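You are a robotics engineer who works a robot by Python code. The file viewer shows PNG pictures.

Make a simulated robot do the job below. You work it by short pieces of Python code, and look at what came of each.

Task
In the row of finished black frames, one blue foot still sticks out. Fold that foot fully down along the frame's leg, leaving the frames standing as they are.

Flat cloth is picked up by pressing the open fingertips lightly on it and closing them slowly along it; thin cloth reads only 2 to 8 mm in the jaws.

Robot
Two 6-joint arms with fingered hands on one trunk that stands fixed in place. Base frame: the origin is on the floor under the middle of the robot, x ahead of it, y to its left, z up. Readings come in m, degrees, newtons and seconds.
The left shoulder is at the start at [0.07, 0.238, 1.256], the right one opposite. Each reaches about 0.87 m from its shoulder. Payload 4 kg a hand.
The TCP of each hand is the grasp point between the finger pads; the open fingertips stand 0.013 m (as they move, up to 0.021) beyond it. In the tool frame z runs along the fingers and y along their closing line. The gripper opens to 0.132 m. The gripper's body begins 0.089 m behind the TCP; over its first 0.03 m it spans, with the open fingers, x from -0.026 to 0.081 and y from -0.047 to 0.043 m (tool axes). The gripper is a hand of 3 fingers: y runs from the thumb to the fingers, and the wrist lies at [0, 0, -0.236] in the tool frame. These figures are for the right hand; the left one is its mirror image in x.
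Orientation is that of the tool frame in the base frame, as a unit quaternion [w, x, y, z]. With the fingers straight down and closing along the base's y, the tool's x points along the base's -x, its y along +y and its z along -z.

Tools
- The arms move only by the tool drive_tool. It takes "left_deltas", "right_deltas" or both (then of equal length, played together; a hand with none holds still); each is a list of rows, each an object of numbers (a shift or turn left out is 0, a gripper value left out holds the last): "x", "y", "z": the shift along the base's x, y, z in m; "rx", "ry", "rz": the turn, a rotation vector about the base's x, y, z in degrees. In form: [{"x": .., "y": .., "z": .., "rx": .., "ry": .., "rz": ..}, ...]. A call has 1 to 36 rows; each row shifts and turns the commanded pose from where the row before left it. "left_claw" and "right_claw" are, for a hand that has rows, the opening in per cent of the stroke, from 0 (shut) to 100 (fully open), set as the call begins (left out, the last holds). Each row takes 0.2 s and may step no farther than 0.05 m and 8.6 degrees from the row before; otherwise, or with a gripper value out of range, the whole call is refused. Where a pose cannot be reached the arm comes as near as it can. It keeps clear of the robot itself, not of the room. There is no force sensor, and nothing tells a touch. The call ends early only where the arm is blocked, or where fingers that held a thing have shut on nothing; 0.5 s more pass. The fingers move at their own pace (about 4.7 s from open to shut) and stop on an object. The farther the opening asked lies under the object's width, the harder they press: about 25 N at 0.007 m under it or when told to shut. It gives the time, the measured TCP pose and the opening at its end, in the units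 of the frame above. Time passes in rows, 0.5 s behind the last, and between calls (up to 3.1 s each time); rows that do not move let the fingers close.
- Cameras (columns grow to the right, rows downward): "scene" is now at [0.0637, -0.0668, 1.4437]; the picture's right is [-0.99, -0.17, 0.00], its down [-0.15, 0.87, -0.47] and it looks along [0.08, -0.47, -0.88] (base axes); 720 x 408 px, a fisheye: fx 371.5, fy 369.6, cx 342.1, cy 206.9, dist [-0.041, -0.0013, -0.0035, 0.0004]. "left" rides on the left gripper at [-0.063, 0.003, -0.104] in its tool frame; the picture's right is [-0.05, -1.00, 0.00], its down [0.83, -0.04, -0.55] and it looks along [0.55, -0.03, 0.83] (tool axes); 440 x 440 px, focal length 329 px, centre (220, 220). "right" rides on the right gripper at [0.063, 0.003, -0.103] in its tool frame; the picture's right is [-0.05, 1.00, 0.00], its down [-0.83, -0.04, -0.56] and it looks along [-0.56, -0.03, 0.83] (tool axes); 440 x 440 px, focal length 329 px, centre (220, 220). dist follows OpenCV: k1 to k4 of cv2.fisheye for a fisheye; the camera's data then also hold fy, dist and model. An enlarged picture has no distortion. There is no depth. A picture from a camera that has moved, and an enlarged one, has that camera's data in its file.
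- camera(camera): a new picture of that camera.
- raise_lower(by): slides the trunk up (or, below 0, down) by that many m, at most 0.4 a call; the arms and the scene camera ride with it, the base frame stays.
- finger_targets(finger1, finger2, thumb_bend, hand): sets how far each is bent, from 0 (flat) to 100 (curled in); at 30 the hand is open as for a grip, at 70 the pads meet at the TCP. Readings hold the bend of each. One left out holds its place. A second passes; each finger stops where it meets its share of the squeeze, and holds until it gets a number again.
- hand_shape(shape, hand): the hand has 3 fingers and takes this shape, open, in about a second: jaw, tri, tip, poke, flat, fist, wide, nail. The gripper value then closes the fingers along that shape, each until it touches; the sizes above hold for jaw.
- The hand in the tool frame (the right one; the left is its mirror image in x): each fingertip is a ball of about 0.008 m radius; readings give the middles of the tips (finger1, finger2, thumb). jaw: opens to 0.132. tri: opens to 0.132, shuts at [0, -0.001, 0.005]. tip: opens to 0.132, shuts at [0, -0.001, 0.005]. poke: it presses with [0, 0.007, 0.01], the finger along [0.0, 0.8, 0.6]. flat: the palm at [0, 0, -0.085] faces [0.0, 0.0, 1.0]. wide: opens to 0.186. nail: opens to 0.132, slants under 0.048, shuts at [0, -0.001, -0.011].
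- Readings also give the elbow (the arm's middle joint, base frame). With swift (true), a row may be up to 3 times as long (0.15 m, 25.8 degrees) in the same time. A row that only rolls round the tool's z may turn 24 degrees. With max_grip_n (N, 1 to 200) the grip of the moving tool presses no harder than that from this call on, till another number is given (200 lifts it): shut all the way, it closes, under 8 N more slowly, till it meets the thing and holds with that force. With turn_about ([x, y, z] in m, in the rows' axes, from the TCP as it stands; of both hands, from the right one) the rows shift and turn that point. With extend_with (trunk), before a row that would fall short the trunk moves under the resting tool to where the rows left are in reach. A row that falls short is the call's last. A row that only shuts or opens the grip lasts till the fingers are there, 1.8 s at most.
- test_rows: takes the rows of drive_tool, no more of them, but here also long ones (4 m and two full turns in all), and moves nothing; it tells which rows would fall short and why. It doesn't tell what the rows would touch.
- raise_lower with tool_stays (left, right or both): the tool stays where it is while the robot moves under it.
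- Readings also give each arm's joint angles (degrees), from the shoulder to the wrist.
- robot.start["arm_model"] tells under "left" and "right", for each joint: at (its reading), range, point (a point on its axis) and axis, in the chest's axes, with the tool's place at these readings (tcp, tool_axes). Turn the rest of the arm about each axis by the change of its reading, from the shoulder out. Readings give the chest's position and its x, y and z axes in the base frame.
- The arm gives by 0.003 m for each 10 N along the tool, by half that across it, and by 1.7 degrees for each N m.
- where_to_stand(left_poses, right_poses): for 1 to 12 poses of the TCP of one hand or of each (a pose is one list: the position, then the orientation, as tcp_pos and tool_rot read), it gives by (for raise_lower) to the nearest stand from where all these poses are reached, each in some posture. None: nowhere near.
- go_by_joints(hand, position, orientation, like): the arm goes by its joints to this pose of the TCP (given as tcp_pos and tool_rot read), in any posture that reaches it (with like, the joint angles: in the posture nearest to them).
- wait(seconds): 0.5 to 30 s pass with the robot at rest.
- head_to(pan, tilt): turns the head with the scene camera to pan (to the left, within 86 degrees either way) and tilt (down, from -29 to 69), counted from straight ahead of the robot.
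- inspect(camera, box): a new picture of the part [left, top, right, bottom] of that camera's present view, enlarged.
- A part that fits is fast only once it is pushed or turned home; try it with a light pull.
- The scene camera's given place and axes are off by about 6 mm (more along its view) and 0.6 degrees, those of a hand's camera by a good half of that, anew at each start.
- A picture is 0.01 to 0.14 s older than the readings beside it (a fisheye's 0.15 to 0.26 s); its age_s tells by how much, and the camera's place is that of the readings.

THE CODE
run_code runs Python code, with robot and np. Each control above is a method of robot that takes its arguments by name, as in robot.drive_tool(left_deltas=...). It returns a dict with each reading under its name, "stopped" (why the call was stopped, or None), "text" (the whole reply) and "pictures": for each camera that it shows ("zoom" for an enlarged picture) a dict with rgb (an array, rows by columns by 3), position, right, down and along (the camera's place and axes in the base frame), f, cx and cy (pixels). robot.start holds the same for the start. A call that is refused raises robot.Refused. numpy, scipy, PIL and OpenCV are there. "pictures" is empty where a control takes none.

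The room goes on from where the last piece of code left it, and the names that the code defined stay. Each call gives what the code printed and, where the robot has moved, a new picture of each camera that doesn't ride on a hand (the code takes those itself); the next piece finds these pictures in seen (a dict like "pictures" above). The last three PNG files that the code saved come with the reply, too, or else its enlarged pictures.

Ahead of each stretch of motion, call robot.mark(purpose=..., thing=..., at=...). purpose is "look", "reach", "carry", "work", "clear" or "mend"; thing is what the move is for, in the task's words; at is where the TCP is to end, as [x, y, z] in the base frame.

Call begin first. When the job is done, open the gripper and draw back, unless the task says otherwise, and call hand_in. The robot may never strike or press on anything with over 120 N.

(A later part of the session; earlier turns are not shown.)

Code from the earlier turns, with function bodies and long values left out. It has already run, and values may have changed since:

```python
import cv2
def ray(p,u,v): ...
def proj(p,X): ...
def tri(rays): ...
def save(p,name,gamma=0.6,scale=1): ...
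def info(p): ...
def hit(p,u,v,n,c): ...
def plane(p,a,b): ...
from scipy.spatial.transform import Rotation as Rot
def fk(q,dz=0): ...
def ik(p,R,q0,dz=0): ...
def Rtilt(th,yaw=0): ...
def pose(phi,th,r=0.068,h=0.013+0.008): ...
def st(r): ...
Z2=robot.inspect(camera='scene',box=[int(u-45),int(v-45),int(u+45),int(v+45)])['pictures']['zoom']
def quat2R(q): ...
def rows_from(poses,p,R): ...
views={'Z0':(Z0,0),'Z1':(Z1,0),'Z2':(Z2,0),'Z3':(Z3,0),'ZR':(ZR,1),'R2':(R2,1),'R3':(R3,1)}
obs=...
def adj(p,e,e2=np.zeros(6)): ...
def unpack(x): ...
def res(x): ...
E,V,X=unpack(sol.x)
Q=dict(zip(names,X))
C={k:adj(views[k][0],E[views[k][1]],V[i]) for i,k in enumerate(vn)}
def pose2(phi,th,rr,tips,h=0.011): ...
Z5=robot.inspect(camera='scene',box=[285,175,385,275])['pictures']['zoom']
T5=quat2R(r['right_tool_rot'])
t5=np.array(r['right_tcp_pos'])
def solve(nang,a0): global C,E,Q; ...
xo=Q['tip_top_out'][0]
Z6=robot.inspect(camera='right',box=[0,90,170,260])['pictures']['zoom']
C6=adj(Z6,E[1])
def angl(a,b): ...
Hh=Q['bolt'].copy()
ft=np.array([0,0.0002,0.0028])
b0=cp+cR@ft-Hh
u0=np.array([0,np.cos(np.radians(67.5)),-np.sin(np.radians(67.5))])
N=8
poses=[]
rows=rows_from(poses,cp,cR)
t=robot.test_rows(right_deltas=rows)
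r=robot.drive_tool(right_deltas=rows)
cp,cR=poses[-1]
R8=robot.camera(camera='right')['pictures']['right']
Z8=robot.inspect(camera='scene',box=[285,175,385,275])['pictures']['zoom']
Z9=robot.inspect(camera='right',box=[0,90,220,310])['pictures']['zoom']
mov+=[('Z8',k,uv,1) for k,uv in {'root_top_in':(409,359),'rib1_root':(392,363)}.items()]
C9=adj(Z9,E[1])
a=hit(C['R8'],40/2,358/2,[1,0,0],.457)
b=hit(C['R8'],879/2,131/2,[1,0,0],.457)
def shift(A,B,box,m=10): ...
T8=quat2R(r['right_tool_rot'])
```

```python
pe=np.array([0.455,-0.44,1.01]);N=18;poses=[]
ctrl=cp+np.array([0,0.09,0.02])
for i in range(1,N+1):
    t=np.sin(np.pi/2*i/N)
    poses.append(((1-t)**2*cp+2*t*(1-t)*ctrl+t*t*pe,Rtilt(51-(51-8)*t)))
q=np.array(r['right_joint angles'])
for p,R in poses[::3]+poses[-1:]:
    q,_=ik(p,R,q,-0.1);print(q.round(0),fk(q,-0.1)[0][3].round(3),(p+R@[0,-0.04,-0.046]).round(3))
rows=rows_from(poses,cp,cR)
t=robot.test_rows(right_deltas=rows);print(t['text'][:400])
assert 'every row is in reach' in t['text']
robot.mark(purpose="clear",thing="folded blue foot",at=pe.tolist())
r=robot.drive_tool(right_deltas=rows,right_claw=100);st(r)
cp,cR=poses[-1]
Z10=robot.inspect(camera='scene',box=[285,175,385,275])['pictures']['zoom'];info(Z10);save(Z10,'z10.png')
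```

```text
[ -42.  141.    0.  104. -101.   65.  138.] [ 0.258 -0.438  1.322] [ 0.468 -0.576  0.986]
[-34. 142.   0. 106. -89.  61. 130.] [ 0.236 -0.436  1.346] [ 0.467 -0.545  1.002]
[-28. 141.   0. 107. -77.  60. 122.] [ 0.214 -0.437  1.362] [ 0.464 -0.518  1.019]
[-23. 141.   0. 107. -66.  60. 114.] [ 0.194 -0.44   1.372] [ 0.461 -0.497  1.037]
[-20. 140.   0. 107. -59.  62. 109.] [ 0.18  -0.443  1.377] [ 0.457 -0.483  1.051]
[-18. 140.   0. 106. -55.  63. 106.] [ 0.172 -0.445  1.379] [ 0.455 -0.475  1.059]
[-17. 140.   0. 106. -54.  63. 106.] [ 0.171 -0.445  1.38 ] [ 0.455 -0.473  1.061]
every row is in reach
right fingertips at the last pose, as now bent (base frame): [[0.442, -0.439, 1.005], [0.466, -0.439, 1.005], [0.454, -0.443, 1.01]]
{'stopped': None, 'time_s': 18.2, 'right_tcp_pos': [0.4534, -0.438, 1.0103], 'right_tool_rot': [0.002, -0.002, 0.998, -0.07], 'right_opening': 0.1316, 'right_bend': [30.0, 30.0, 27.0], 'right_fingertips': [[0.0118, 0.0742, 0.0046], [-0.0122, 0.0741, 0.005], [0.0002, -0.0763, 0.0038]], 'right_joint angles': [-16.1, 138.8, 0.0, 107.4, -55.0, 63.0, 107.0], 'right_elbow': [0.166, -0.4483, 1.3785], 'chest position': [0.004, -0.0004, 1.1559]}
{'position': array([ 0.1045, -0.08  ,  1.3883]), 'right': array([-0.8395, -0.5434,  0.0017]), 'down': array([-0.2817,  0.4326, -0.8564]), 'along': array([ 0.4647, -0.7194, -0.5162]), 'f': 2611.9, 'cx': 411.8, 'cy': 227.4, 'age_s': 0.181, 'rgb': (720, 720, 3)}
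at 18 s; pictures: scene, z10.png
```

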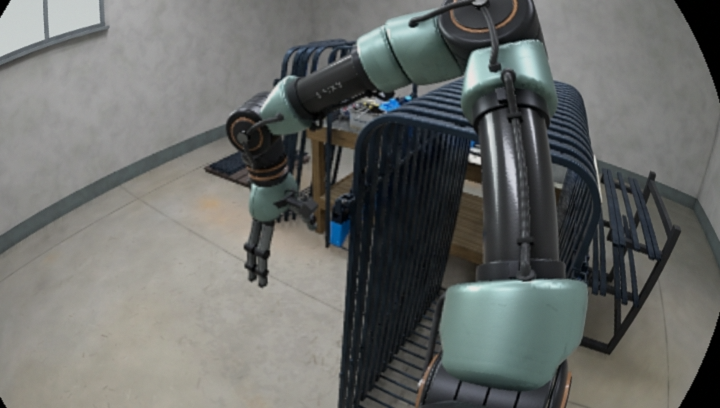

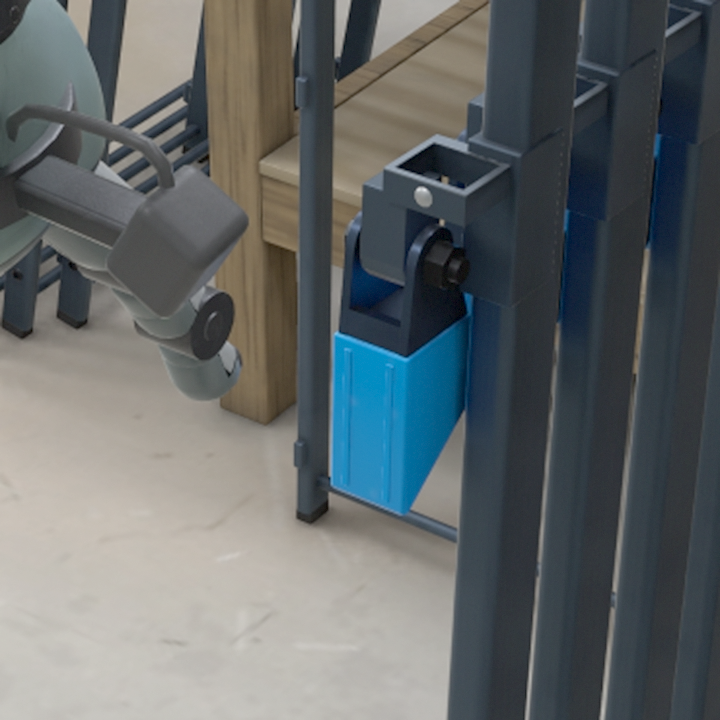

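```python
views.update({'Z10':(Z10,0)});vn=list(views)
for k,uv in {'bolt':(458,268),'screw':(423,197),'br_in':(465,197),'br_out':(383,169),'sleeve':(510,308)}.items(): obs.append(('Z10',k,uv))
mov+=[('Z10',k,uv,2) for k,uv in {'root_top_in':(405,359),'root_top_out':(335,333),'rib1_root':(389,364),'rib1_tip':(386,497),'rib2_root':(349,349),'rib2_tip':(347,481),'tip_top_in':(402,514),'tip_top_out':(332,485)}.items()]
ang=solve(3,[60,80,80])
C10=adj(Z10,E[0])
print('tip now',hit(C10,332,485,[1,0,0],xo).round(4),'neighbour tip + pitch',(hit(C['Z3'],467,539,[1,0,0],xo)+[0,0.0595,0]).round(4))
print('bracket screw before/after',hit(Z2,451,230,[1,0,0],.4533).round(4),hit(Z10,423,197,[1,0,0],.4533).round(4))
Z11=robot.inspect(camera='scene',box=[300,60,620,380])['pictures']['zoom'];save(Z11,'z11.png')
```

```text
cost 49.84730918556537 318 angles [60.24095304 80.30506863 80.45009948]
tip now [ 0.4795 -0.607   0.9101] neighbour tip + pitch [ 0.4795 -0.6048  0.9128]
bracket screw before/after [ 0.4533 -0.6256  1.0086] [ 0.4533 -0.6259  1.0081]
at 18 s; pictures: z11.png
```

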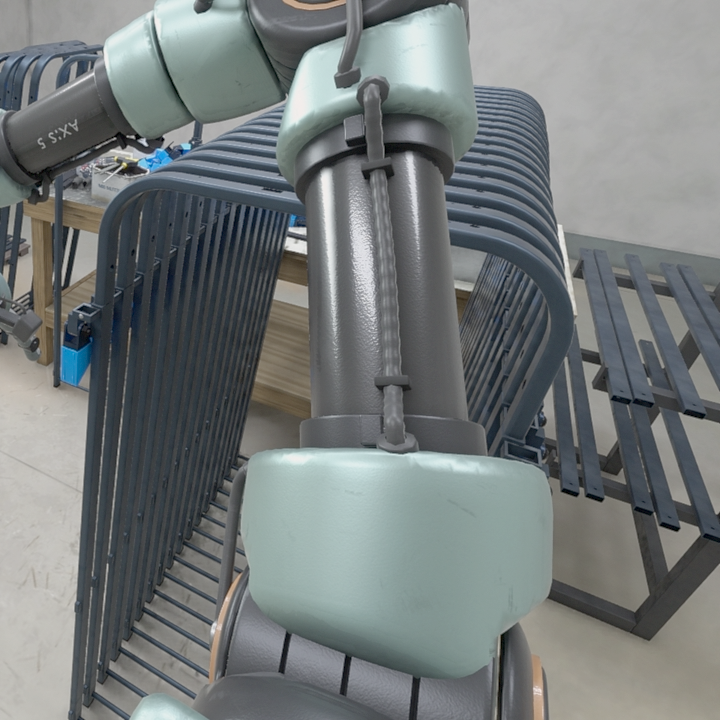

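Request:
hand_in()

```text
Handed in.
```

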